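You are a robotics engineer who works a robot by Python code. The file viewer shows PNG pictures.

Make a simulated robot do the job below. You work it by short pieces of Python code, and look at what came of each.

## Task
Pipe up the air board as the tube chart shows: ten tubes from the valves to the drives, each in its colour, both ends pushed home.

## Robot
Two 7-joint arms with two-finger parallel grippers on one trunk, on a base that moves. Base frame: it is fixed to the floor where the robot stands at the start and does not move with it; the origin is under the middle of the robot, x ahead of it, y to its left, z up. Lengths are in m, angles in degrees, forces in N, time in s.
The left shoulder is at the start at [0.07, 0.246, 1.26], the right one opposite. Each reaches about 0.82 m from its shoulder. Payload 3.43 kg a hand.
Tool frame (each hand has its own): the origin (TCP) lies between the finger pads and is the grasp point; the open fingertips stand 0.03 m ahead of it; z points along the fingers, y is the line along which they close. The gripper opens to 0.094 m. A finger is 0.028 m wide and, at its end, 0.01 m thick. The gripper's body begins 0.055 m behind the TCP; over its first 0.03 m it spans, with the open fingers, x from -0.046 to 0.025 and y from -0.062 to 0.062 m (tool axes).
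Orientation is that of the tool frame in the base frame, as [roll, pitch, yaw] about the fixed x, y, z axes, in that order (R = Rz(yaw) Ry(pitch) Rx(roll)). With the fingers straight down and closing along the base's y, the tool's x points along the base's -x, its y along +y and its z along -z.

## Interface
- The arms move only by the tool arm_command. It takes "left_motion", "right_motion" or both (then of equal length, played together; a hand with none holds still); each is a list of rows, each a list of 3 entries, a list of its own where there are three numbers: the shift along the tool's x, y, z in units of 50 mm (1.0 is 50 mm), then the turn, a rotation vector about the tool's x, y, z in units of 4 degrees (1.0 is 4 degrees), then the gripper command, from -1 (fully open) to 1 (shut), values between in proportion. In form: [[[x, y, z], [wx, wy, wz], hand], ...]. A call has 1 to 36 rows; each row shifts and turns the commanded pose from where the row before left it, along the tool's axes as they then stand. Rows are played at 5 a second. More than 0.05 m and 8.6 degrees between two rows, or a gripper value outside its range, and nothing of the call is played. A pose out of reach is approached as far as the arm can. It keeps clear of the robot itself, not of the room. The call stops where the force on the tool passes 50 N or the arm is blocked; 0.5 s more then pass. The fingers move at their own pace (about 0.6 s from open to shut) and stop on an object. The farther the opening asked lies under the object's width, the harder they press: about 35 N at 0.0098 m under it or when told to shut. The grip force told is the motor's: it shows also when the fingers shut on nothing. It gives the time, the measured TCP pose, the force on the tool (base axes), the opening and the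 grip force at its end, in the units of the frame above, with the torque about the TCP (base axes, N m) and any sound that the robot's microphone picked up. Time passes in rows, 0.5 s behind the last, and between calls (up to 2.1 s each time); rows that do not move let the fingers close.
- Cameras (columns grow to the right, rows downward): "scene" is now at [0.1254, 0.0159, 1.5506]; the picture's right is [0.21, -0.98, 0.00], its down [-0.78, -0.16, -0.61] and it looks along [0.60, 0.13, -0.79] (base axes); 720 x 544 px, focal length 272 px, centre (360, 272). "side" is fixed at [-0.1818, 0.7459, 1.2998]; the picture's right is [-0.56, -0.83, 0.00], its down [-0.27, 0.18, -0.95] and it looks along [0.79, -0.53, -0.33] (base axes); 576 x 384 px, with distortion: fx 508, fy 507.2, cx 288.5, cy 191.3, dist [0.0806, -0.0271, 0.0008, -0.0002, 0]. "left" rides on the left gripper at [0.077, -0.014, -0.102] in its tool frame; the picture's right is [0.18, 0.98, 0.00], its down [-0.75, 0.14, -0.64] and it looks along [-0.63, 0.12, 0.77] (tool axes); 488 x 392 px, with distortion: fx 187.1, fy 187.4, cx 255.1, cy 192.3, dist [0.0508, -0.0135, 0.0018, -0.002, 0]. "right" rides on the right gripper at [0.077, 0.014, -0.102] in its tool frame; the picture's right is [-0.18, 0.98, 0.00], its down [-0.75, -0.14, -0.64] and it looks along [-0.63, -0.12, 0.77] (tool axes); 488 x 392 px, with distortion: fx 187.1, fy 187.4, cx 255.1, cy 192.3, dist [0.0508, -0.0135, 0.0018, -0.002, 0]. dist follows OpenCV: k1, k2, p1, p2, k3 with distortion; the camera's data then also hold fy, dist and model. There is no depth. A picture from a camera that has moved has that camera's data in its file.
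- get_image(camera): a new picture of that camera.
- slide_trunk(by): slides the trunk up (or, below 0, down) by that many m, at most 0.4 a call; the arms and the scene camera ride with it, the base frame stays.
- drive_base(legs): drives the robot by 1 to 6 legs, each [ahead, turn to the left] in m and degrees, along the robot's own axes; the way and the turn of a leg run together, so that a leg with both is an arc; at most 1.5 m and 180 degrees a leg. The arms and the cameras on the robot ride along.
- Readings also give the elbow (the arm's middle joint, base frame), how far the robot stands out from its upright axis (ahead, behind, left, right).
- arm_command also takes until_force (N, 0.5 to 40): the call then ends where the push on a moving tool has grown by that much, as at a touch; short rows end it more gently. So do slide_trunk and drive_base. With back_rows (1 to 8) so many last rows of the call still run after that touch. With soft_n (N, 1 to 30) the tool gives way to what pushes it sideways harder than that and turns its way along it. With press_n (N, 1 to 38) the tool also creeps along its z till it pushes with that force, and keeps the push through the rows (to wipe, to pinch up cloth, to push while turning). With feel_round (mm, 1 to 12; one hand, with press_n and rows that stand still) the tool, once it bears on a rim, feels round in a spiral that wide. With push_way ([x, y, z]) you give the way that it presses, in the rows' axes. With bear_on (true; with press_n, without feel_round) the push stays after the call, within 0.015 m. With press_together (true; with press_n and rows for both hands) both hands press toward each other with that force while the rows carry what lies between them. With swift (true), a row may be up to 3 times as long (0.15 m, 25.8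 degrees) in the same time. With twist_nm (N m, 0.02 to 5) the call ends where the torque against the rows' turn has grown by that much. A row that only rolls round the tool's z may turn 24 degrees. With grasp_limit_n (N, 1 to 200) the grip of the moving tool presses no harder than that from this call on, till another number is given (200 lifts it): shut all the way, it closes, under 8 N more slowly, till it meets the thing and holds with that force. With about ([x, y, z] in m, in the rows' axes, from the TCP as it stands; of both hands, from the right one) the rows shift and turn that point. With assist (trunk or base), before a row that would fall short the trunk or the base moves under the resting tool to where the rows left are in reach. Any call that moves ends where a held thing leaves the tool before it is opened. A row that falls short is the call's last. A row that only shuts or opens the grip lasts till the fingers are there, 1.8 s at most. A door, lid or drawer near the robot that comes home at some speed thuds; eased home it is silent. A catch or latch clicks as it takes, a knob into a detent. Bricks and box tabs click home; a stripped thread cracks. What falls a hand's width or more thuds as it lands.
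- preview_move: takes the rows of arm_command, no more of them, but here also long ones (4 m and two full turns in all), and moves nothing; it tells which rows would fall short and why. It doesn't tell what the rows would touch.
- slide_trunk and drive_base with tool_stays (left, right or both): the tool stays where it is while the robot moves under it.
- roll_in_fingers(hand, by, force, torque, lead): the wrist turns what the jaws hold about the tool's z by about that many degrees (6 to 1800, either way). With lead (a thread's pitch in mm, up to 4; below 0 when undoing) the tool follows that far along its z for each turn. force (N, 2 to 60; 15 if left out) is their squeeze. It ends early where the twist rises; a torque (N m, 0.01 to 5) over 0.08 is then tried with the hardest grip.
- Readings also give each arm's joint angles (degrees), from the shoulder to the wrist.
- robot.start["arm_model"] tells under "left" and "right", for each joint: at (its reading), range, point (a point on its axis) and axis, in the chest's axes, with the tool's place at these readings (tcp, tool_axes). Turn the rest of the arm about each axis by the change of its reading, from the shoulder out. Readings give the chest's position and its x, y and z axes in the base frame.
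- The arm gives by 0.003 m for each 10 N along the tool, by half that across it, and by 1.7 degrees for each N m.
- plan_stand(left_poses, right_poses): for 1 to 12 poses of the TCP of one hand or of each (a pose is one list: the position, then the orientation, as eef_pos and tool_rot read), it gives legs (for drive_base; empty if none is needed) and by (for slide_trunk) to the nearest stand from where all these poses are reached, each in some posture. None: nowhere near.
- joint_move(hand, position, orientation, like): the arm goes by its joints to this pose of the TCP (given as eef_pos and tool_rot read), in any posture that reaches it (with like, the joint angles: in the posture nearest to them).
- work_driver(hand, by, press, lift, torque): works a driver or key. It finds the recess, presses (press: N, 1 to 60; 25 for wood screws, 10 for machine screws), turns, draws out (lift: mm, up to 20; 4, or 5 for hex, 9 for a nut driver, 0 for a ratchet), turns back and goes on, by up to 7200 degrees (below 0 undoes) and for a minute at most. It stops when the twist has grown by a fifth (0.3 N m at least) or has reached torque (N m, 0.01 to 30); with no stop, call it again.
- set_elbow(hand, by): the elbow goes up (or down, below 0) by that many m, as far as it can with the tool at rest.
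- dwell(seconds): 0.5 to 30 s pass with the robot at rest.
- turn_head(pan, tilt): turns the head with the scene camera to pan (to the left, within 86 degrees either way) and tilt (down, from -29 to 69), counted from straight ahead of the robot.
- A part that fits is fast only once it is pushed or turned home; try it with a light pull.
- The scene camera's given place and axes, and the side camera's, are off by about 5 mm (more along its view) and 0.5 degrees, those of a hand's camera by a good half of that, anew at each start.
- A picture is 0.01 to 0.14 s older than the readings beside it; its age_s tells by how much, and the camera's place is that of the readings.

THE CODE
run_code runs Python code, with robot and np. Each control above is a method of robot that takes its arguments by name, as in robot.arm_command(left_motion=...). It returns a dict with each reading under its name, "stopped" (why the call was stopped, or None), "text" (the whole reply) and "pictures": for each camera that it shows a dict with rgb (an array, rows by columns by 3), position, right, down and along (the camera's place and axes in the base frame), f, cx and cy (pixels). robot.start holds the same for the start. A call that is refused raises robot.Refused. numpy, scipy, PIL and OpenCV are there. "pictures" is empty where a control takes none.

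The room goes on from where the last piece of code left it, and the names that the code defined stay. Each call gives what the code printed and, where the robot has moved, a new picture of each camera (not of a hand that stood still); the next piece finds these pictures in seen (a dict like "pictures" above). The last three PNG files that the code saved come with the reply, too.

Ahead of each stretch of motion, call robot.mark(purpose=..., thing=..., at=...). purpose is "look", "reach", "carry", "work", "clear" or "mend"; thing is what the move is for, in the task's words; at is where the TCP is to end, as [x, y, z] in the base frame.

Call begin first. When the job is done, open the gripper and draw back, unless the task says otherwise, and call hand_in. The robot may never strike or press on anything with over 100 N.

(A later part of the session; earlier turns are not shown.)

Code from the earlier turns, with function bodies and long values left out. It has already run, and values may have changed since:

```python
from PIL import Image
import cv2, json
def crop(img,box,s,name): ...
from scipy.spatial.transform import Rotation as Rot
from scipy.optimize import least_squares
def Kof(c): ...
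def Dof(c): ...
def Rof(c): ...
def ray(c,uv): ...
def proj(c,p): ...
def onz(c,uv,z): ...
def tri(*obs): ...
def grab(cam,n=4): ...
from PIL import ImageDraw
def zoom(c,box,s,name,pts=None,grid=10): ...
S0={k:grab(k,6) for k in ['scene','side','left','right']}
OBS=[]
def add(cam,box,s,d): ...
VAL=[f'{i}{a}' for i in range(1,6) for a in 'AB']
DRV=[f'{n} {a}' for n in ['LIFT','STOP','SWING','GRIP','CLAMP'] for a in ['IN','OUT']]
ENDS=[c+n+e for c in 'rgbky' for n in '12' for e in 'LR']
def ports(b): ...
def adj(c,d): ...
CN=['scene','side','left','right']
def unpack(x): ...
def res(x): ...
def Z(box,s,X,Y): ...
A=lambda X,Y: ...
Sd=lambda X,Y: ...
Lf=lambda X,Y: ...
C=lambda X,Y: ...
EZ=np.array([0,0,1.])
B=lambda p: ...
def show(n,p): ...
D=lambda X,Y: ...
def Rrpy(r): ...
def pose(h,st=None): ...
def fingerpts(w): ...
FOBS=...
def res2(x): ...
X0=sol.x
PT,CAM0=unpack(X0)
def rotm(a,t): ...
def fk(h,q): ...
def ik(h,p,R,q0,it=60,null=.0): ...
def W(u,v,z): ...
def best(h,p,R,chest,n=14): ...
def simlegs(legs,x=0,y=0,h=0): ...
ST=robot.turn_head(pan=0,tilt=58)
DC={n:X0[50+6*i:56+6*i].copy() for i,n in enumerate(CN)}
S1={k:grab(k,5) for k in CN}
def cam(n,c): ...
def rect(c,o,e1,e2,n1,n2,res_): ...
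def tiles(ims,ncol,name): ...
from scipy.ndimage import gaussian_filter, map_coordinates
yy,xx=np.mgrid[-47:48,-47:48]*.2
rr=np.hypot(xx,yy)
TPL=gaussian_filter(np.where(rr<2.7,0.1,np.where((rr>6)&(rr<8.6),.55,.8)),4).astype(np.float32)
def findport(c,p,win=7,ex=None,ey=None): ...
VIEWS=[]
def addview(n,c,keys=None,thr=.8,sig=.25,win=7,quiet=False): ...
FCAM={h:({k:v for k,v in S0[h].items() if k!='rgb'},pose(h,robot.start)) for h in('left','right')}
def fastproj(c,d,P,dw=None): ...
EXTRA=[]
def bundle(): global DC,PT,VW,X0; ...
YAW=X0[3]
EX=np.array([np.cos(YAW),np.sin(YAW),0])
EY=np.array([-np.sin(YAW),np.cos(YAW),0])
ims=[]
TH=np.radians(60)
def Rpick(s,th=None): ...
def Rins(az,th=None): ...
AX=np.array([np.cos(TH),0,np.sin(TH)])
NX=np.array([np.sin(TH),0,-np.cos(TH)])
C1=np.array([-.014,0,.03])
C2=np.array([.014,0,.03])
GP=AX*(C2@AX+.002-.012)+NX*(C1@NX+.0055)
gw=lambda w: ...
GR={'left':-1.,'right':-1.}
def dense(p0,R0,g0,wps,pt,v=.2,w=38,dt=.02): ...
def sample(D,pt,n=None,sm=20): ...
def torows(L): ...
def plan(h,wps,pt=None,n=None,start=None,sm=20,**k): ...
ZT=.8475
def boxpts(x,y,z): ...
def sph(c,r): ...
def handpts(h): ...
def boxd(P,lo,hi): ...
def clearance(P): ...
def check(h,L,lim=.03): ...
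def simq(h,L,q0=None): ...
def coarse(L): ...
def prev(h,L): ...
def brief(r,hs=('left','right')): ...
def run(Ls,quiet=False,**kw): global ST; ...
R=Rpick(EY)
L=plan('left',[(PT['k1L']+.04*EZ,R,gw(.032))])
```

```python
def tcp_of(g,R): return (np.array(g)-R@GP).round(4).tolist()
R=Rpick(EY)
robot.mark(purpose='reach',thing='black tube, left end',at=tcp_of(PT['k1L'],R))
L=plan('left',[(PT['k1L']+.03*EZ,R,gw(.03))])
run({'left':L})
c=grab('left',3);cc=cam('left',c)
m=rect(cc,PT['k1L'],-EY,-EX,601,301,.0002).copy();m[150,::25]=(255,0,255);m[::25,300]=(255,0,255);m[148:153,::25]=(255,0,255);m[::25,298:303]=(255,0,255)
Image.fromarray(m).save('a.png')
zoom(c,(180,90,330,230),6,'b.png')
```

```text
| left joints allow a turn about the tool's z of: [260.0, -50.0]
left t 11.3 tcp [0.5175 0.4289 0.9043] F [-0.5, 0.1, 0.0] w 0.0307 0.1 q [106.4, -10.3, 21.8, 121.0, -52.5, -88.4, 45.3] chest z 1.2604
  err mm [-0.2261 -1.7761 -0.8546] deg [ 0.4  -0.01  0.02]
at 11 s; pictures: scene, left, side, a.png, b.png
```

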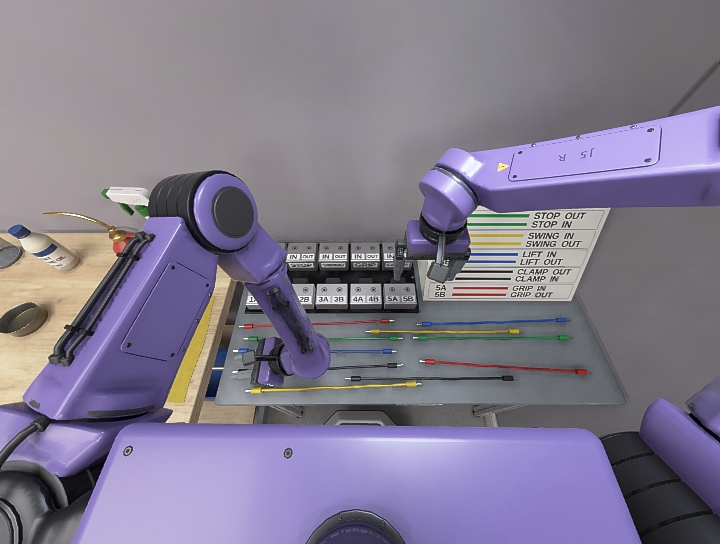

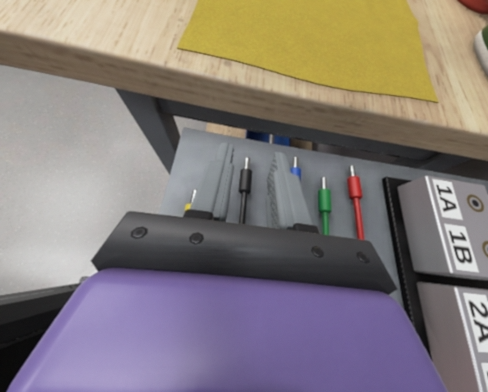

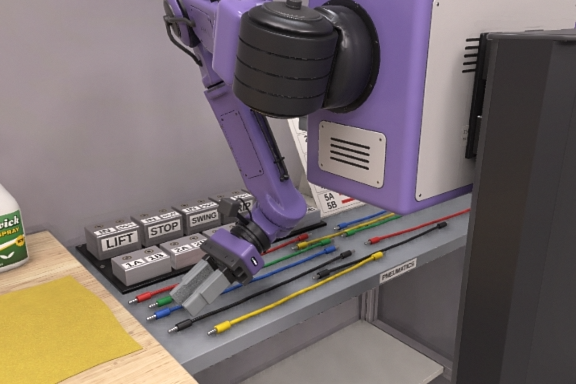

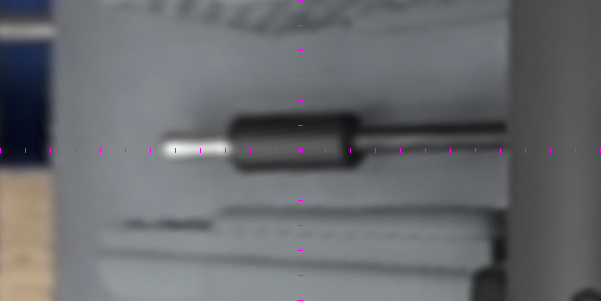

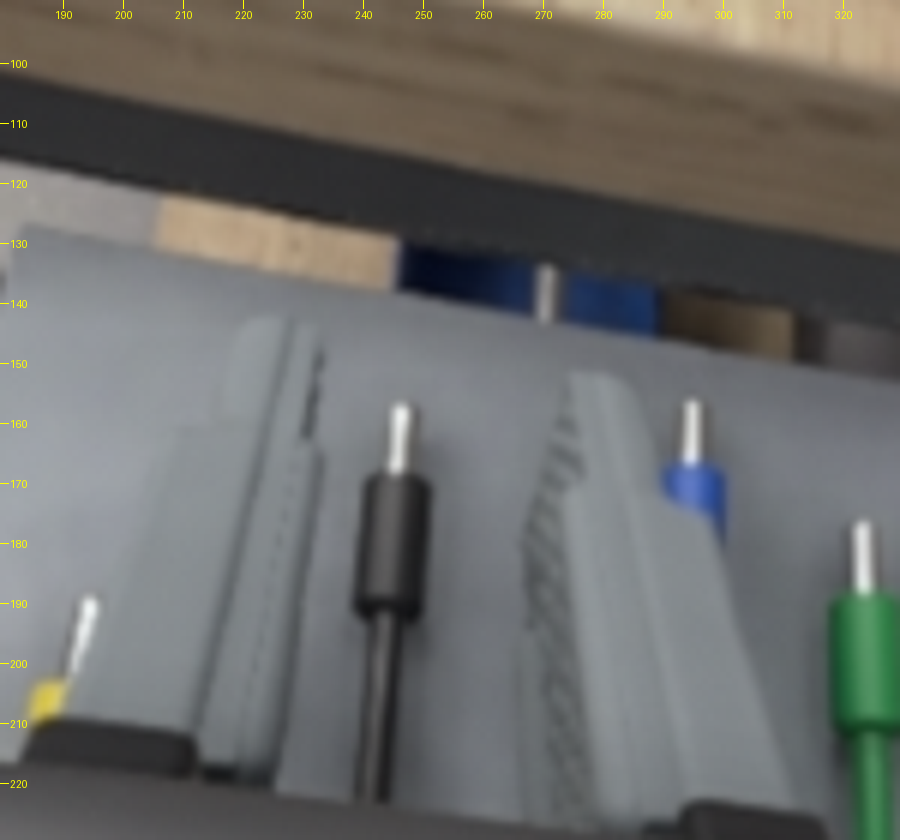

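```python
from scipy.optimize import minimize
def basis(a):
    a=a/np.linalg.norm(a);e=np.cross(a,EZ if abs(a[2])<.9 else EX);e/=np.linalg.norm(e);return a,e,np.cross(a,e)
TT=np.linspace(0,2*np.pi,28,endpoint=False)
def cyl(p,a,t0,t1,r):
    a,e,f=basis(a);ring=r*(np.cos(TT)[:,None]*e+np.sin(TT)[:,None]*f);return np.r_[p+a*t0+ring,p+a*t1+ring]
Z6=np.zeros(6)
def sdf_hull(uv,G):
    H=cv2.convexHull(uv.astype(np.float32))[:,0].astype(float);E=np.roll(H,-1,0)-H;l=np.linalg.norm(E,axis=1);ok=l>1e-6;H=H[ok];N=np.c_[E[ok,1],-E[ok,0]]/l[ok,None]
    N*=np.sign(((H-H.mean(0))*N).sum(1))[:,None];return (G@N.T-(H*N).sum(1)).max(1)
def colprob(rgb,col):
    f=rgb.astype(float);R,G,Bl=f[...,0],f[...,1],f[...,2];s=f.sum(-1)/3+8
    if col=='k': return -s/100
    return {'r':(R-(G+Bl)/2),'g':(G-(R+Bl)/2),'b':(Bl-(R+G)/2),'y':((R+G)/2-Bl)}[col]/(s*.3+70)
def plugmask(c,p,a,G,bl=.8):
    d=np.minimum(sdf_hull(fastproj(c,Z6,cyl(p,a,-.012,.012,.006)),G),sdf_hull(fastproj(c,Z6,cyl(p,a,-.03,-.012,.003)),G))
    return 1/(1+np.exp(np.clip(d/bl*1.7,-30,30)))
def roi(c,p,a,t0=-.02,t1=.021,r=.011):
    uv=fastproj(c,Z6,cyl(p,a,t0,t1,r));lo=np.maximum(uv.min(0).astype(int),0);hi=np.minimum(uv.max(0).astype(int)+2,c['rgb'].shape[1::-1])
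    G=np.array([(x,y) for y in range(lo[1],hi[1]) for x in range(lo[0],hi[0])],float);G=G[sdf_hull(uv,G)<0]
    return G
def score(c,p,a,G,val,col):
    m=plugmask(c,p,a,G);A_=[m,np.ones(len(m))]
    if col=='k':
        st=1/(1+np.exp(np.clip(sdf_hull(fastproj(c,Z6,cyl(p,a,.012,.026,.002)),G)/.8*1.7,-30,30)))*(1-m);A_.append(st)
    A_=np.array(A_).T;w=np.linalg.lstsq(A_,val,rcond=None)[0];return np.sum((A_@w-val)**2)/np.sum((val-val.mean())**2)+(1 if w[0]<0 else 0)
def fitflat(c,p,a,col,name='a.png',z=None):
    p=np.array(p,float);az=np.arctan2(a[1],a[0])
    if z is not None:p[2]=z
    dirv=lambda t:np.array([np.cos(t),np.sin(t),0])
    for it in range(2):
        G=roi(c,p,dirv(az));val=colprob(c['rgb'],col)[G[:,1].astype(int),G[:,0].astype(int)]
        f=lambda x:score(c,p+np.array([x[0],x[1],0])*1e-3,dirv(az+np.radians(x[2])),G,val,col)
        s=minimize(f,np.zeros(3),method='Nelder-Mead',options=dict(initial_simplex=np.r_[np.zeros((1,3)),np.diag([2,2,4.])],xatol=.03,fatol=1e-5))
        p=p+np.array([s.x[0],s.x[1],0])*1e-3;az+=np.radians(s.x[2])
    a=dirv(az);print('fit',B(p),'az',round(np.degrees(az-YAW),1),'misfit',round(s.fun,3))
    if name: overlay(c,p,a,name)
    return p,a
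def overlay(c,p,a,name,half=34,s=8,pts=None):
    u=fastproj(c,Z6,(p+a*.006)[None])[0];box=(int(u[0])-half,int(u[1])-half,int(u[0])+half,int(u[1])+half)
    im=zoom(c,box,s,None,pts=pts);d=ImageDraw.Draw(im)
    for t0,t1,r in[(-.012,.012,.006),(.012,.026,.002)]:
        H=cv2.convexHull(fastproj(c,Z6,cyl(p,a,t0,t1,r)).astype(np.float32))[:,0];H=(H+.5-box[:2])*s
        d.line([tuple(x) for x in np.r_[H,H[:1]]],fill=(0,255,255))
    if name: im.save(name)
    return im
pk,ak=fitflat(cc,PT['k1L'],EY,'k');print(B(PT['k1L']))
for k in ['g1L','r1L']: print(B(PT[k]));fitflat(cc,PT[k],EY,k[0],name='b.png')
print(addview('left',c,keys=['1A','1B','2A']))
```

```text
fit [0.5197 0.453  0.8535] az 94.6 misfit 0.264
[0.5177 0.4537 0.8535]
[0.6004 0.4458 0.8535]
fit [0.6017 0.4455 0.8535] az 89.5 misfit 0.052
[0.6353 0.4657 0.8535]
fit [0.6363 0.4656 0.8535] az 91.5 misfit 0.045
{}
at 11 s; pictures: a.png, b.png
```

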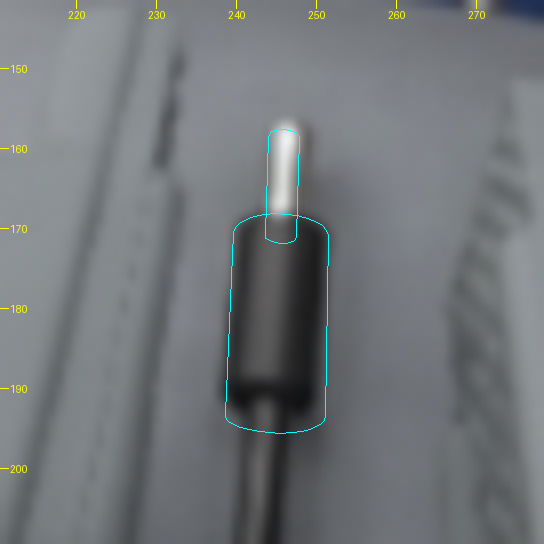

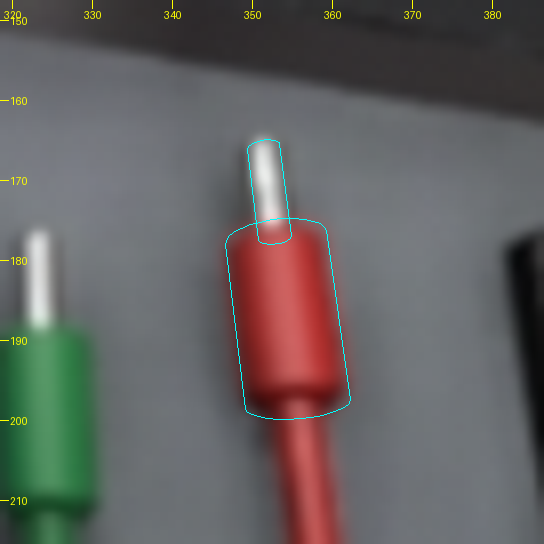

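```python
SR=.0058;SB=-.0102
def plugmask(c,p,a,G,bl=.8):
    d=np.minimum(sdf_hull(fastproj(c,Z6,cyl(p,a,SB,.012,SR)),G),sdf_hull(fastproj(c,Z6,cyl(p,a,-.03,SB,.0028)),G))
    return 1/(1+np.exp(np.clip(d/bl*1.7,-30,30)))
def overlay(c,p,a,name,half=34,s=8,pts=None):
    u=fastproj(c,Z6,(p+a*.006)[None])[0];box=(int(u[0])-half,int(u[1])-half,int(u[0])+half,int(u[1])+half)
    im=zoom(c,box,s,None,pts=pts);d=ImageDraw.Draw(im)
    for t0,t1,r in[(SB,.012,SR),(.012,.026,.002)]:
        H=cv2.convexHull(fastproj(c,Z6,cyl(p,a,t0,t1,r)).astype(np.float32))[:,0];H=(H+.5-box[:2])*s
        d.line([tuple(x) for x in np.r_[H,H[:1]]],fill=(0,255,255))
    if name: im.save(name)
    return im
pk,ak=fitflat(cc,PT['k1L'],EY,'k',name=None)
GP=AX*(C2@AX+.0018-.012)+NX*(C1@NX+.0055)
def azv(d): return EX*np.cos(np.radians(d))+EY*np.sin(np.radians(d))
R=Rpick(azv(93.5))
def line(p0,R,d,n,g): return [(p0+np.array(d)*i/n,R,g) for i in range(n+1)]
L=plan('left',[(pk+.004*EZ,R,gw(.03),.05)],sm=10)
L+=line(L[-1][0],R,-.007*EZ,9,gw(.03))[1:]
run({'left':L},until_force=2.5)
p,Rm=pose('left');print('corner z',(p+Rm@C1)[2],'grip pt',B(p+Rm@GP),B(pk))
```

```text
fit [0.5198 0.453  0.8535] az 94.9 misfit 0.288
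STOPPED: stopped in row 11 (left hand): the force on the tool changed by as much as was asked; the commanded pose now lies on the row's line, as far along as the tool got
  | left joints allow a turn about the tool's z of: [260.0, -60.0]
  | stopped in row 11 (left hand): the force on the tool changed by as much as was asked; the commanded pose now lies on the row's line, as far along as the tool got
left t 14.2 tcp [0.5219 0.4306 0.877 ] F [0.1, 0.7, 0.6] w 0.0307 0.2 q [101.7, -9.8, 19.6, 115.0, -52.3, -86.6, 43.6] chest z 1.2602
  err mm [0.6864 0.3753 4.8454] deg [-0.41  0.04  0.08]
corner z 0.8497438881953893 grip pt [0.5204 0.4532 0.8552] [0.5198 0.453  0.8535]
at 14 s; pictures: scene, left, side
```

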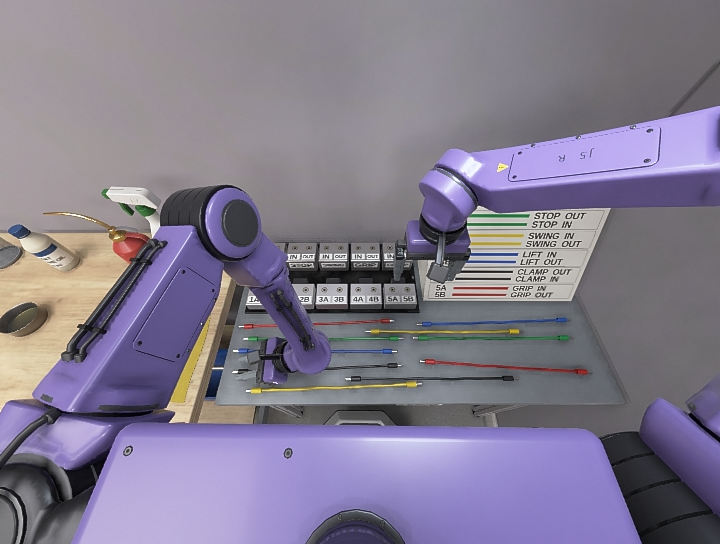

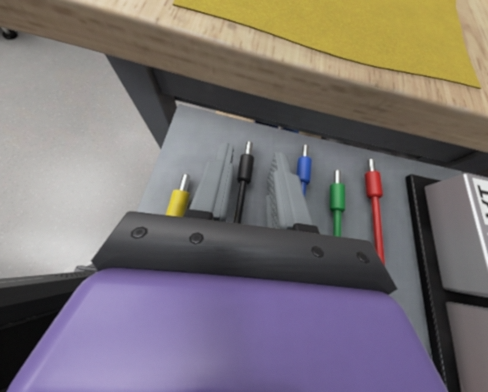

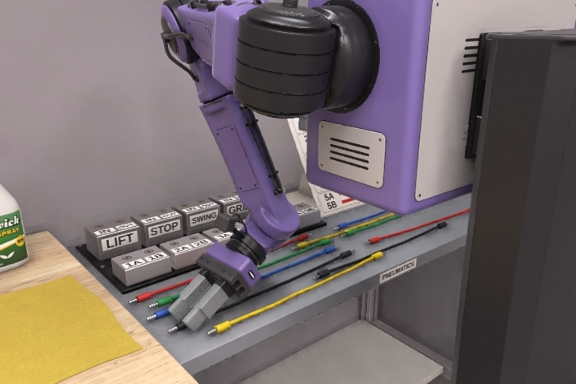

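```python
c2=grab('left',3);cc2=cam('left',c2)
p,Rm=pose('left')
for z in (.8535,.8555):
    q,a=fitflat(cc2,pk,ak,'k',name=None,z=z);print(' tool: along',(Rm.T@(q-p)-GP)@AX,'lat',(Rm.T@(q-p))[1],'n',(Rm.T@(q-p)-GP)@NX)
    for k in['g1L','r1L']:
        fitflat(cc,PT[k],EY,k[0],name=None,z=z);fitflat(cc2,PT[k],EY,k[0],name=None,z=z)
overlay(cc2,q,a,'a.png',half=45,pts=proj(cc2,p+fingerpts(.0307)@Rm.T))
s_=grab('side',3);s_=cam('side',s_);zoom(s_,(150,250,290,350),8,'b.png',pts=proj(s_,p+fingerpts(.0307)@Rm.T))
```

```text
fit [0.5199 0.452  0.8535] az 93.8 misfit 0.382
 tool: along -0.0011625185050399187 lat -0.0005368727968271204 n -0.0017263328391440133
fit [0.6017 0.4452 0.8535] az 89.5 misfit 0.027
fit [0.6023 0.4443 0.8535] az 90.0 misfit 0.035
fit [0.6363 0.4652 0.8535] az 91.5 misfit 0.028
fit [0.6369 0.4643 0.8535] az 91.7 misfit 0.028
fit [0.5199 0.4507 0.8555] az 93.7 misfit 0.376
 tool: along -0.0024291672120581816 lat -0.0006819315560845936 n 0.00026462309555308846
fit [0.6006 0.4443 0.8555] az 89.6 misfit 0.03
fit [0.6011 0.4433 0.8555] az 90.0 misfit 0.037
fit [0.6348 0.4641 0.8555] az 91.6 misfit 0.028
fit [0.6352 0.463  0.8555] az 91.8 misfit 0.03
at 14 s; pictures: a.png, b.png
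```

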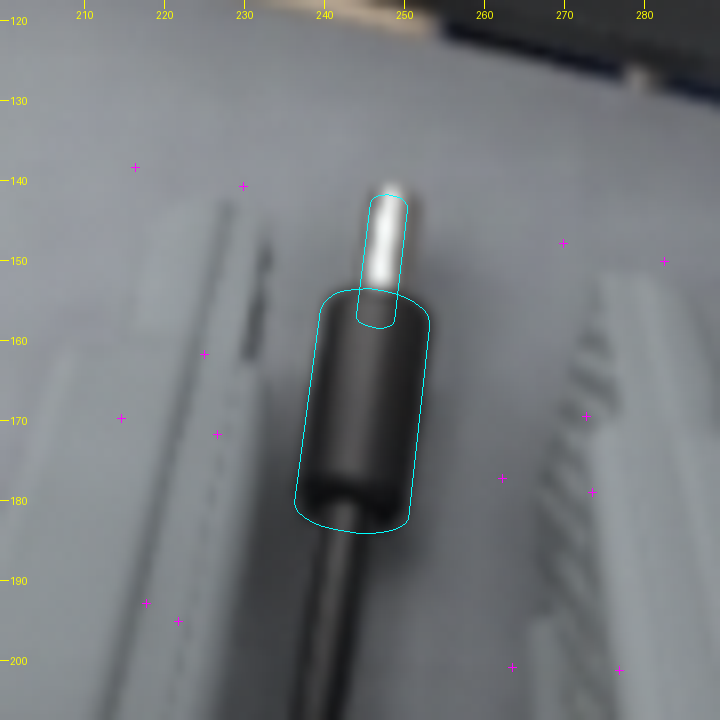

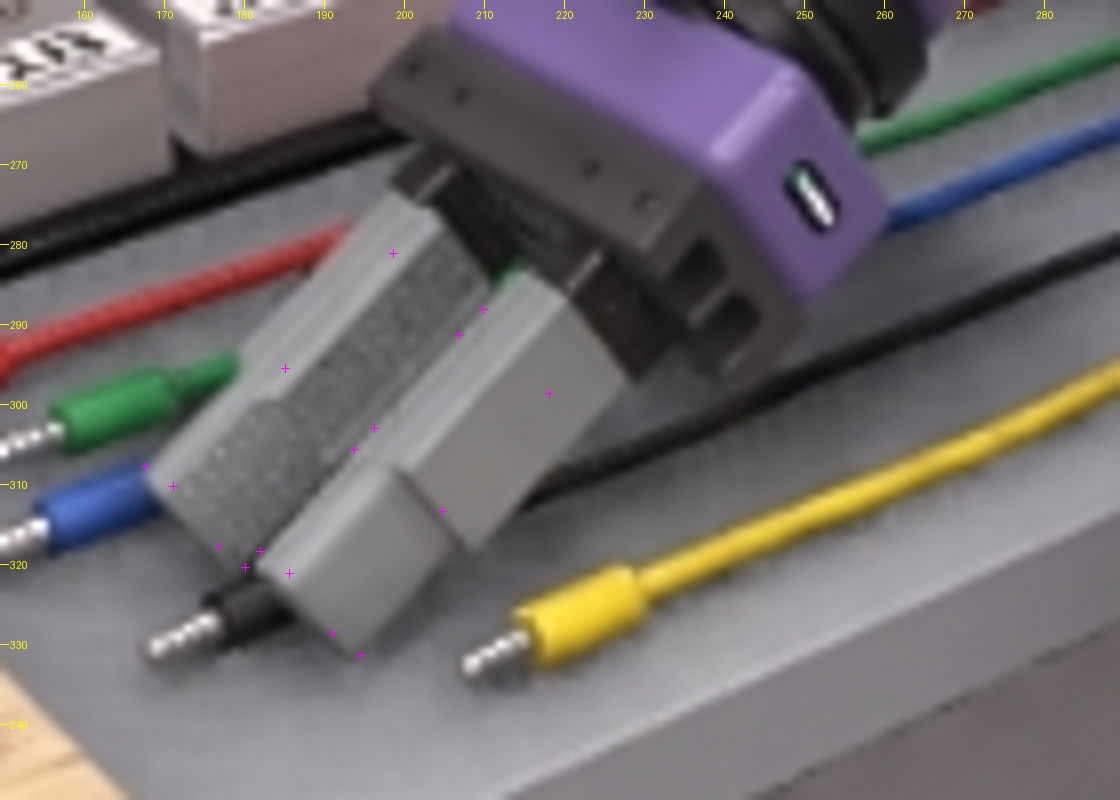

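```python
def intool(c,p,R): return R.T@(c['position']-p),Rot.from_matrix(R.T@Rof(c)).as_rotvec()*57.3
print(intool(S0['left'],*pose('left',robot.start)))
print(intool(robot.start['pictures']['left'],*pose('left',robot.start)))
print(intool(c2,*pose('left')))
print(ST['pictures'].keys());print(intool(ST['pictures']['left'],*pose('left')))
print(intool(seen['left'],*pose('left')))
for i in range(3):
    r=robot.get_image(camera='left');print(r.keys(),r['pictures']['left']['position'])
print(ST['pictures']['left']['position'],ST['left_eef_pos'])
```

```text
(array([ 0.0782, -0.0168, -0.1007]), array([-33.1955, -27.6853,  75.8837]))
(array([ 0.0782, -0.0168, -0.1007]), array([-33.1955, -27.6853,  75.8837]))
(array([ 0.0773, -0.0133, -0.1021]), array([-33.2776, -27.6993,  75.9332]))
dict_keys([])
Traceback (most recent call last):
  File "code19", line 6, in <module>
    print(ST['pictures'].keys());print(intool(ST['pictures']['left'],*pose('left')))
                                              ~~~~~~~~~~~~~~^^^^^^^^
KeyError: 'left'
at 14 s; pictures: none, as the robot has not moved
```

```python
print(intool(seen['left'],*pose('left')))
for i in range(2):
    r=robot.get_image(camera='left');print(list(r.keys()),r['pictures']['left']['position'])
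print(intool(S1['left'],np.array([0.6562,0.4872,1.1222]),Rrpy([-180,.1,-174.9])))
print(intool(S0['right'],*pose('right',robot.start)))
print(intool(S1['right'],np.array([0.6424,0.1047,1.1201]),Rrpy([-180,.1,-175.0])))
cr=robot.get_image(camera='right')['pictures']['right'];print(intool(cr,*pose('right')));print(cr['position'],S1['right']['position'],ST['right_eef_pos'])
print(intool(c,W(0.5175,0.4289,0.9043),Rpick(EY)))
for st in (robot.start,ST):
  for h in('left','right'):
    p_,R_,_,_=fk(h,st[h+'_joint angles']);Rc=np.array(st['chest axes']).T
    print(h,(np.array(st['chest position'])+Rc@p_-st[h+'_eef_pos'])*1e3,st['chest position'])
```

```text
(array([ 0.0773, -0.0133, -0.1021]), array([-33.2776, -27.6993,  75.9332]))
['stopped', 'text', 'taken', 'pictures'] [0.4708 0.4307 0.9953]
['stopped', 'text', 'taken', 'pictures'] [0.4708 0.4307 0.9953]
(array([ 0.0768, -0.0154, -0.1013]), array([-33.1989, -27.4804,  76.0174]))
(array([ 0.0767,  0.0149, -0.1014]), array([-29.083 , -34.9395,  96.    ]))
(array([ 0.0775,  0.014 , -0.1013]), array([-28.9157, -34.9826,  96.1874]))
(array([ 0.0774,  0.0149, -0.1016]), array([-28.916 , -34.9734,  96.1885]))
[0.5638 0.1117 1.2212] [0.5638 0.1119 1.2213] [0.6424, 0.1036, 1.1197]
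(array([ 0.0772, -0.0141, -0.1016]), array([-33.0397, -27.2596,  76.0547]))
left [-0.5891 -0.6359  0.2345] [0.0005, 0.0004, 1.2605]
right [-0.5154  1.4015  1.334 ] [0.0005, 0.0004, 1.2605]
left [-0.2823 -0.2182 -0.4824] [0.2266, 0.1926, 1.2602]
right [-0.7594  0.7284 -0.8637] [0.2266, 0.1926, 1.2602]
at 14 s; pictures: none, as the robot has not moved
```

```python
def nomR(r,d,a):
    u,s,vt=np.linalg.svd(np.array([r,d,a]).T);return u@vt
MR={'left':Rot.from_rotvec(np.radians([-33.2,-27.56,75.97])).as_matrix(),'right':Rot.from_rotvec(np.radians([-28.98,-34.96,96.1])).as_matrix()}
MP={'left':np.array([.0772,-.0143,-.1016]),'right':np.array([.0772,.0143,-.1016])}
print(MR['left'].T,MR['right'].T)
def cpose(h,c):
    R=Rof(c)@MR[h].T;return np.array(c['position'])-R@MP[h],R
rpose=pose
def pose(h,st=None):
    if st is not None: return rpose(h,st)
    return cpose(h,robot.get_image(camera=h)['pictures'][h])
FCAM={h:({k:v for k,v in S0[h].items() if k!='rgb'},cpose(h,S0[h])) for h in('left','right')}
FOBS+=[('left',(.014,.01535,.03),np.array([273.9,151.2])),('left',(.014,-.01535,.03),np.array([233,143.1])),('left',(-.014,.01535,.03),np.array([266.1,179.4]))]
p,Rm=pose('left');ztouch=(p+Rm@C1)[2];print('touch',ztouch)
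EXTRA[:]=[lambda pts,x:(x[9]-.0058-ztouch)/.0008]
VIEWS.append(('left',{k:v for k,v in c.items() if k!='rgb'},{k:proj(cc,fitflat(cc,PT[k],EY,k[0],name=None)[0]+EY*.001) for k in['g1L','r1L']},.5))
bundle();print(X0[50:].reshape(4,6));print(VW*1e3)
YAW=X0[3]; EX=np.array([np.cos(YAW),np.sin(YAW),0]);EY=np.array([-np.sin(YAW),np.cos(YAW),0])
cc2=cam('left',c2);q,a=fitflat(cc2,pk,ak,'k',name=None,z=X0[9]);print(' tool: along',(Rm.T@(q-p)-GP)@AX,'lat',(Rm.T@(q-p))[1],'n',(Rm.T@(q-p)-GP)@NX)
overlay(cc2,q,a,'a.png',half=45,pts=proj(cc2,p+fingerpts(.0307)@Rm.T))
for h,qq,uv in FOBS: c_,(p_,R_)=FCAM[h];print(h,(fastproj(c_,DC[h],(p_+R_@np.array(qq))[None])[0]-uv).round(1),end=' ')
```

```text
[[ 0.1837  0.983  -0.0001]
 [-0.7543  0.1409 -0.6413]
 [-0.6304  0.1179  0.7673]] [[-0.1853  0.9827  0.0001]
 [-0.753  -0.1419 -0.6425]
 [-0.6314 -0.1191  0.7663]]
touch 0.8498465740899251
fit [0.6017 0.4452 0.8535] az 89.6 misfit 0.027
fit [0.6363 0.4651 0.8535] az 91.5 misfit 0.028
board [0.6992 0.3141 0.8875 0.1017 0.094  0.042  0.1299 0.     0.9073 0.8553] 5.83 rms 0.47 sd [0.7085 0.4888 0.7514 1.6163 0.1643 0.1471 0.3401 0.2034 0.8549 0.6593]
[[ 0.0029 -0.0002 -0.0061  0.008  -0.0058 -0.008 ]
 [-0.0011 -0.0032 -0.0012  0.0009  0.0017 -0.0016]
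 [ 0.0027 -0.0007 -0.0004 -0.0029  0.0033 -0.0014]
 [ 0.0014  0.0021  0.0046 -0.0007  0.0026 -0.0059]]
[[-0.0999 -0.1219  0.1161  0.0109 -0.2138  0.2112]
 [ 0.      0.      0.0001 -0.0001  0.     -0.    ]
 [-0.0412  0.9357 -0.0702  1.4574 -0.1214  0.8446]
 [-0.445  -0.065   0.3609  0.3531  0.0953  0.1973]
 [-0.0233 -0.3809  0.3548 -1.192  -0.1573 -0.2194]
 [ 0.2155  0.4374 -0.3761 -0.2698  0.0693  0.2504]
 [ 0.0903  0.044  -0.0896  0.0386  0.0092  0.0443]
 [ 0.26   -0.7848 -0.1646 -0.5019 -0.1108 -0.3597]]
fit [0.5179 0.4514 0.8553] az 93.6 misfit 0.379
 tool: along -0.0006193443347333334 lat -0.0038463921110333714 n -1.6216046542438406e-05
left [-0.7 -0.8] left [-0.9 -0. ] left [ 0.6 -0.5] left [-0.1  0.1] right [ 0.  -0.6] right [0.6 1.9] right [-0.6 -0.1] right [-0.2  0. ] left [-0.2 -0.7] left [1.1 0.4] left [-0.4  0. ]
at 14 s; pictures: a.png
```

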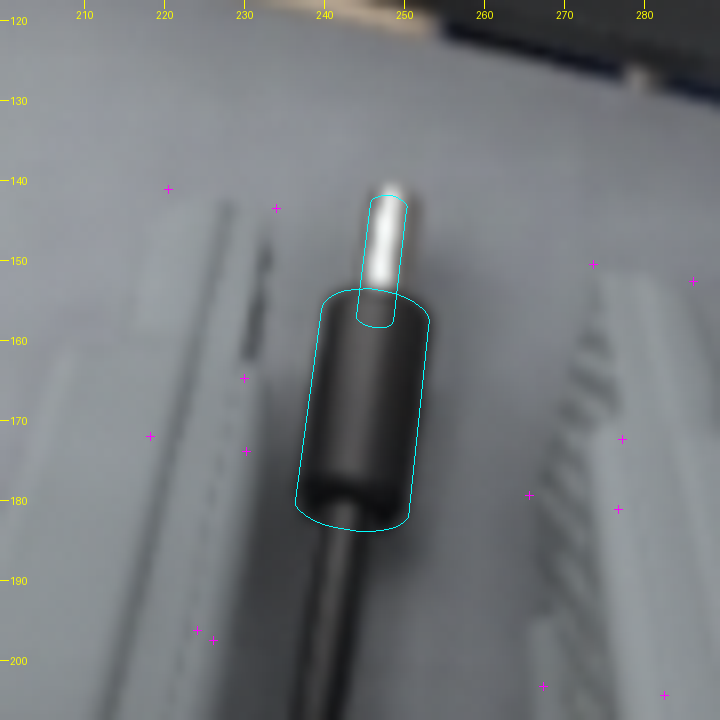

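```python
ZT=.85;ZS=X0[9]
p,Rm=pose('left');R=Rpick(a)
tg=q+.0005*EZ+.0003*EZ
L=[(p,Rm,GR['left']),(tg-R@GP,R,gw(.022)),(tg-R@GP,R,1.),(tg-R@GP,R,1.)]
rows=torows(L);rows[1][:2]=[[0,0,0],[0,0,0]];rows[2][:2]=[[0,0,0],[0,0,0]]
ST=robot.arm_command(left_motion=rows);GR['left']=1.;brief(ST,['left'])
c3=grab('left',2);cc3=cam('left',c3);p,Rm=pose('left');overlay(cc3,p+Rm@GP,Rm@AX,'a.png')
if .008<ST['left_gripper_width']<.014:
    tgt=W(.60,.33,.96)
    L=plan('left',[(q+.03*EZ,R,1.,.1),(tgt,Rins(125))]);print(check('left',L),prev('left',L))
    robot.mark(purpose='carry',thing='black tube, first end, to valve 4A',at=tcp_of(PT['4A']+.012*EZ,Rins(150)))
    run({'left':L})
    c3=grab('left',2);cc3=cam('left',c3);p,Rm=pose('left');overlay(cc3,p+Rm@GP,Rm@AX,'b.png')
    zoom(grab('side',2),(70,120,430,350),4,'c.png',grid=0)
```

```text
| left joints allow a turn about the tool's z of: [260.0, -50.0]
left t 15.7 tcp [0.5185 0.4303 0.8785] F [0.3, -0.4, 0.4] w 0.0109 35.2 q [101.7, -10.4, 19.6, 115.5, -51.7, -86.7, 44.2] chest z 1.2603
{'table': (0.018, 0)} left hand would fall short: row 12, 13, 15 (row 12: joint 4 at its end (1 is at the shoulder); short by 0.004 m and 3.0 degrees; the last pose is in reach with the trunk moved by -0.25 m; with assist the robot looks for a place from which the rows are in reach)
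  | left hand out of reach, approached as far as the arm can: row 12 (row 12: joint 4 at its end (1 is at the shoulder); short by 0.003 m and 2.0 degrees)
  | left joints allow a turn about the tool's z of: [280.0, -130.0]
left t 18.6 tcp [0.5747 0.3701 0.97  ] F [-0.7, -0.2, -1.0] w 0.0108 34.3 q [137.0, 45.5, 17.8, 143.8, -95.2, -48.0, 38.6] chest z 1.2609
  err mm [-14.7311  21.8965 -12.9299] deg [21.62 10.39 -6.74]
at 19 s; pictures: scene, left, side, a.png, b.png, c.png
```

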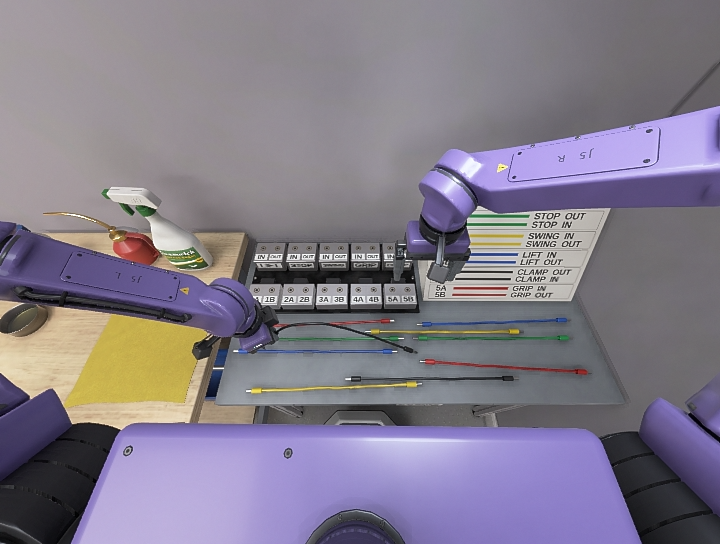

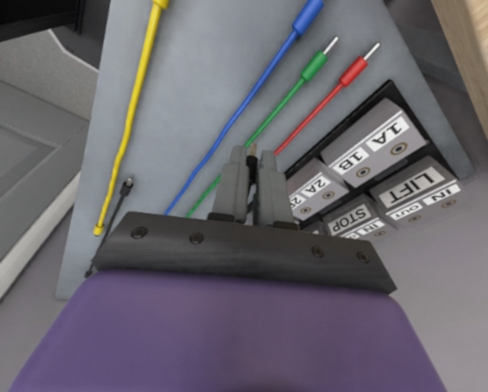

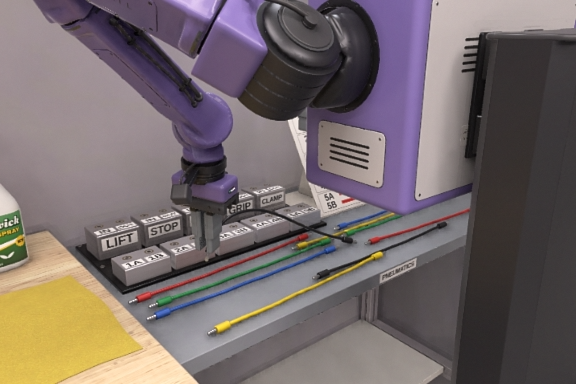

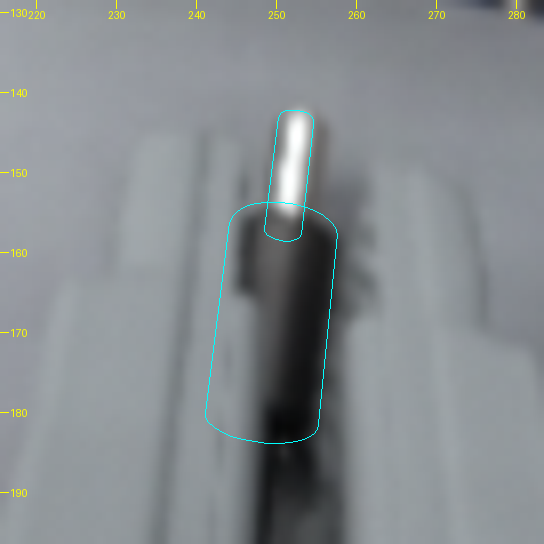

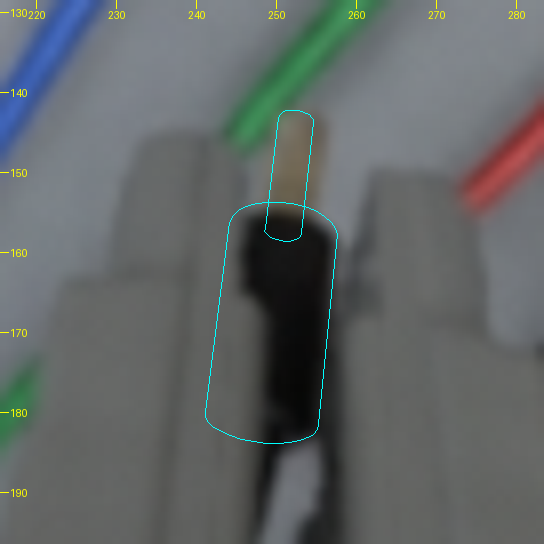

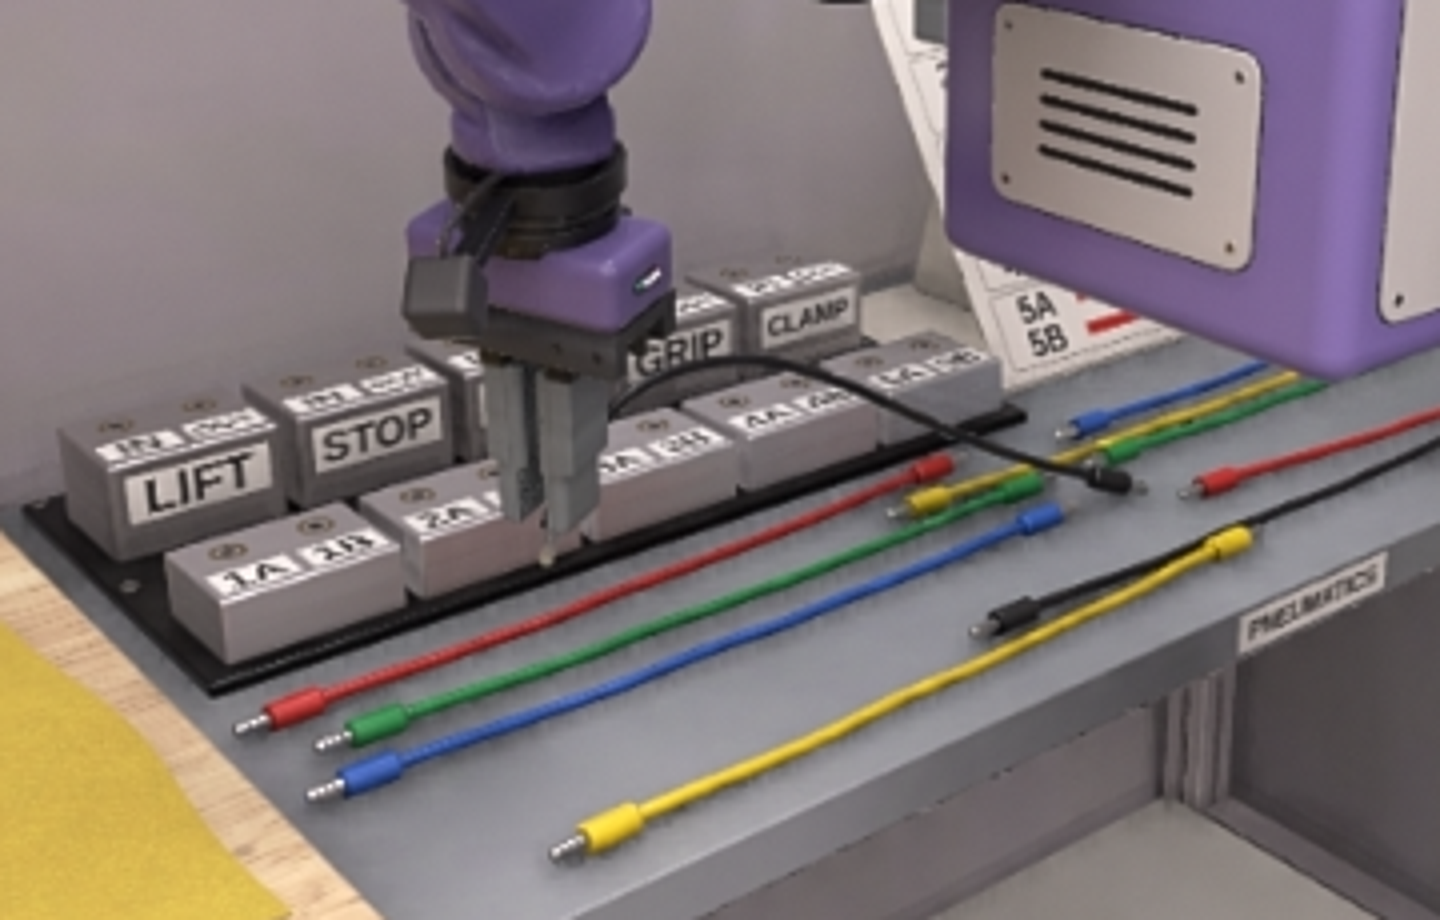

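```python
SC=cam('scene',grab('scene',4));SD=cam('side',grab('side',4))
zoom(SC,(250,300,440,375),8,'a.png');zoom(SD,(190,185,380,275),8,'b.png')
p,Rm=pose('left');print(B(p+Rm@GP),B(Rm@AX))
```

```text
[0.5805 0.3635 0.9396] [-0.1122  0.3902 -0.9139]
at 19 s; pictures: a.png, b.png
```

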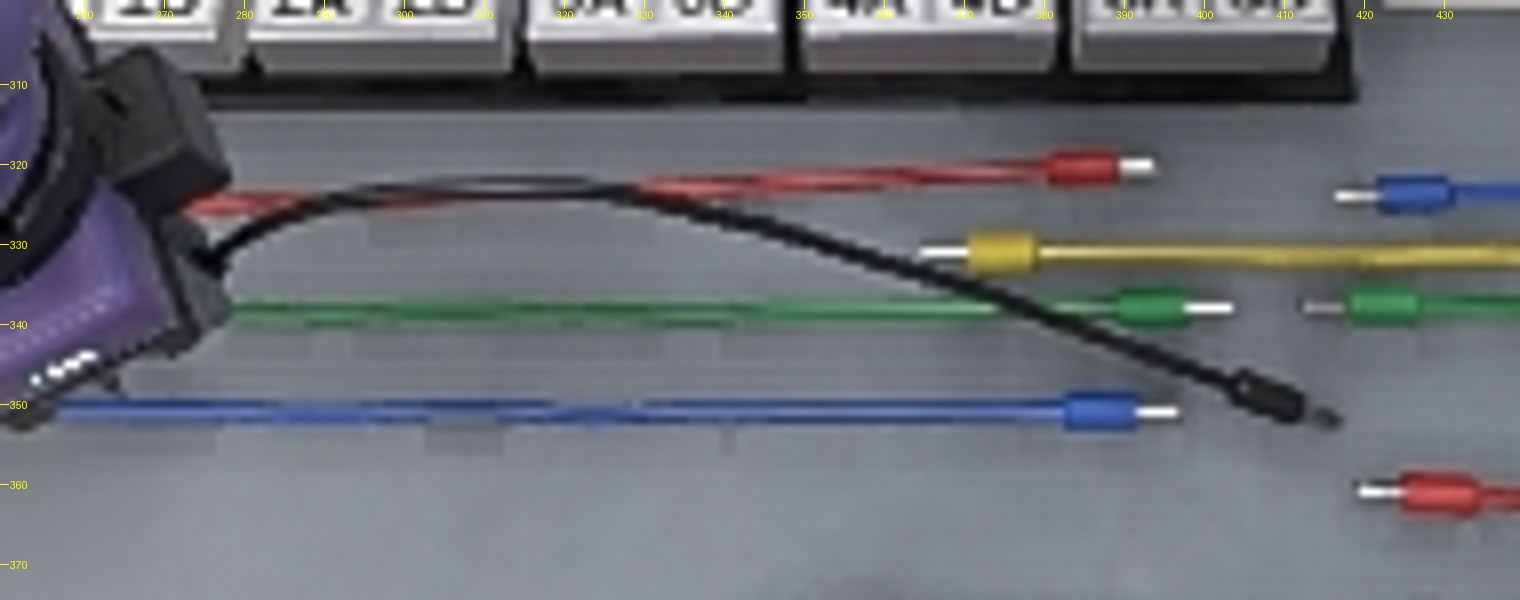

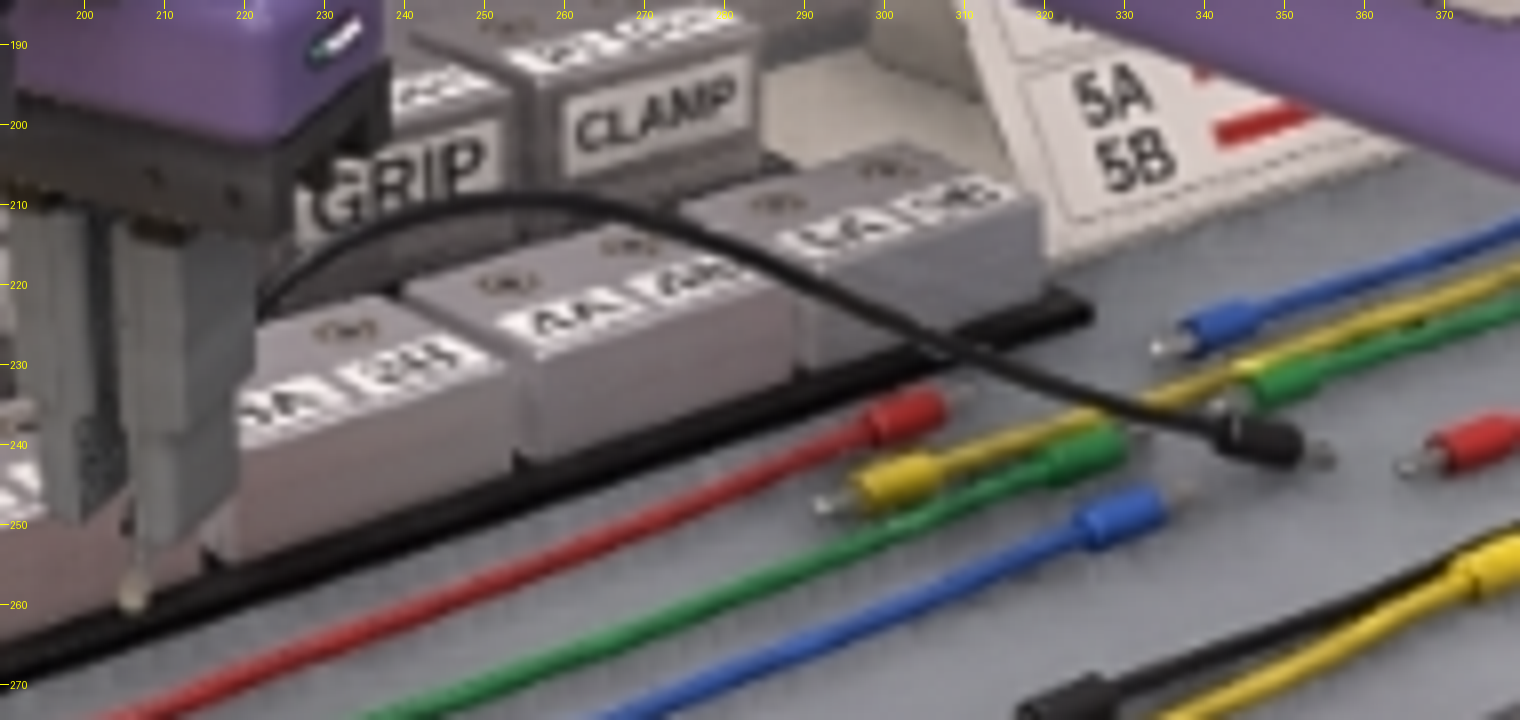

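```python
ob1=np.array([Z((250,300),8,*x) for x in [(215,258),(270,222),(340,198),(420,187),(520,185),(620,193),(720,217),(820,248),(920,277),(1020,308),(1120,343),(1230,385)]])
ob2=np.array([Z((190,185),8,*x) for x in [(262,305),(320,252),(400,214),(500,200),(600,207),(700,236),(800,280),(900,328),(1000,368),(1100,402),(1210,428)]])
e1=np.array([Z((250,300),8,1268,397),Z((250,300),8,1338,421)]);e2=np.array([Z((190,185),8,1260,442),Z((190,185),8,1332,461)])
for i in range(2): q_,e=tri((SC,e1[i]),(SD,e2[i]));print(B(q_),e)
LT=.369-.0204;NS=20;ds=LT/NS
def pdist(U,O):
    a=U[:-1][None];d=(U[1:]-U[:-1])[None];t=np.clip(((O[:,None]-a)*d).sum(-1)/(d*d).sum(-1),0,1)
    return np.linalg.norm(a+t[...,None]*d-O[:,None],axis=-1).min(1)
def chain(p0,T): return np.r_[[p0],p0+np.cumsum(T*ds,0)]
pA=p+Rm@GP;aA=Rm@AX;p0=pA+aA*SB
def f(x):
    T=x.reshape(-1,3);n=np.linalg.norm(T,axis=1);Tn=T/n[:,None];Cc=chain(p0,Tn[:-1]);ends=np.array([Cc[-1]+Tn[-1]*.011,Cc[-1]+Tn[-1]*.036])
    TT_=np.r_[[-aA],Tn]
    return np.r_[pdist(fastproj(SC,Z6,Cc),ob1),pdist(fastproj(SD,Z6,Cc),ob2),(fastproj(SC,Z6,ends)-e1).ravel(),(fastproj(SD,Z6,ends)-e2).ravel(),(n-1)*10,np.diff(TT_,2,axis=0).ravel()*6]
T0=np.array([-EY*np.cos(t)+EZ*np.sin(t) for t in np.r_[np.linspace(1.1,-.6,8),np.linspace(-.6,-.4,13)]])
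s=least_squares(f,T0.ravel());T=s.x.reshape(-1,3);T/=np.linalg.norm(T,axis=1)[:,None];Cc=chain(p0,T[:-1]);print(s.cost)
print(np.c_[[B(x) for x in Cc],np.degrees(np.arcsin(T[:,2]))].round(3))
def rod(pA,aA,lam,me,init=None,end=None,floor=.853,tipxy=None):
    p0=pA+aA*SB
    def E(x):
        T=x.reshape(-1,3);n=np.linalg.norm(T,axis=1);Tn=T/n[:,None];Ls=np.r_[np.full(NS,ds),.036]
        if end is not None: Tn=Tn.copy();Tn[-1]=end[1]
        Cc=np.r_[[p0],p0+np.cumsum(Tn*Ls[:,None],0)];TT_=np.r_[[-aA],Tn];dT=np.diff(TT_,axis=0);k=np.full(NS+1,lam**3/ds);k[0]*=2;k[-1]*=2
        e=.5*(k*(dT*dT).sum(1)).sum();gT=np.zeros_like(TT_);gT[1:]+=k[:,None]*dT;gT[:-1]-=k[:,None]*dT;gT=gT[1:]
        m=np.full(NS+2,ds);m[NS]=ds/2+me*.6;m[NS+1]=me*.4;gC=np.zeros_like(Cc);e+=(m*(Cc[:,2]-.85)).sum();gC[:,2]+=m
        pen=np.maximum(floor-Cc[:,2],0);e+=150*(pen**2).sum();gC[:,2]-=300*pen
        if end is not None: d=Cc[NS]-(end[0]+end[1]*SB);e+=150*d@d;gC[NS]+=300*d
        if tipxy is not None: d=(Cc[-1]-tipxy)*[1,1,0];e+=50*d@d;gC[-1]+=100*d
        gT=gT+np.cumsum(gC[::-1],0)[::-1][1:]*Ls[:,None]
        if end is not None: gT[-1]=0
        gT=(gT-(gT*Tn).sum(1)[:,None]*Tn)/n[:,None];E.C=Cc;return e*1e3,gT.ravel()*1e3
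    s=minimize(E,init.ravel(),jac=True,method='L-BFGS-B',options=dict(maxiter=2000,ftol=1e-13));E(s.x);T=s.x.reshape(-1,3)
    return E.C,T/np.linalg.norm(T,axis=1)[:,None]
tip=Cc[-1]+T[-1]*.036
for me in(.05,.2,.4):
  for lam in(.07,.085,.1,.12,.14,.17):
    C_,_=rod(pA,aA,lam,me,T,tipxy=tip);C2_,_=rod(pA,aA,lam,me,T);print(me,lam,np.sqrt(((C_[:-1]-Cc)**2).sum(1).mean()).round(4),B(C2_[-1]))
```

```text
[0.5686 0.0413 0.8597] [array([0., 0.]), array([-0., -0.])]
[0.5641 0.0178 0.849 ] [array([-0., -0.]), array([0.1, 0. ])]
0.98473125761946
[[  0.582   0.36    0.949  46.567]
 [  0.584   0.348   0.962  31.197]
 [  0.587   0.333   0.971  18.904]
 [  0.59    0.317   0.976   7.667]
 [  0.592   0.3     0.979  -2.266]
 [  0.594   0.283   0.978 -10.047]
 [  0.595   0.265   0.975 -15.649]
 [  0.596   0.249   0.97  -20.665]
 [  0.595   0.232   0.964 -25.416]
 [  0.594   0.217   0.957 -29.348]
 [  0.593   0.201   0.948 -32.049]
 [  0.591   0.187   0.939 -33.284]
 [  0.59    0.172   0.929 -33.211]
 [  0.589   0.158   0.92  -32.169]
 [  0.588   0.143   0.91  -30.607]
 [  0.586   0.128   0.901 -28.868]
 [  0.584   0.113   0.893 -26.947]
 [  0.581   0.098   0.885 -24.934]
 [  0.578   0.082   0.878 -23.465]
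 [  0.574   0.067   0.871 -23.017]
 [  0.571   0.051   0.864 -23.15 ]]
0.05 0.07 0.0474 [0.6758 0.0323 0.8529]
0.05 0.085 0.0364 [0.6761 0.0313 0.8529]
0.05 0.1 0.0261 [0.676  0.0316 0.8527]
0.05 0.12 0.0063 [0.6758 0.0322 0.8527]
0.05 0.14 0.0113 [0.6732 0.0412 0.8528]
0.05 0.17 0.0425 [0.6711 0.0485 0.8604]
0.2 0.07 0.0474 [0.6758 0.0323 0.8527]
0.2 0.085 0.0363 [0.6761 0.0312 0.8527]
0.2 0.1 0.0263 [0.676  0.0318 0.8525]
0.2 0.12 0.0096 [0.6759 0.0321 0.8522]
0.2 0.14 0.0084 [0.6738 0.0393 0.8523]
0.2 0.17 0.0187 [0.6705 0.0507 0.8526]
0.4 0.07 0.0474 [0.6758 0.0323 0.8524]
0.4 0.085 0.0362 [0.6761 0.0311 0.8524]
0.4 0.1 0.0264 [0.676  0.0318 0.8522]
0.4 0.12 0.0154 [0.6754 0.0337 0.8516]
0.4 0.14 0.0073 [0.6743 0.0374 0.8517]
0.4 0.17 0.0119 [0.6711 0.0487 0.8519]
at 19 s; pictures: none, as the robot has not moved
```

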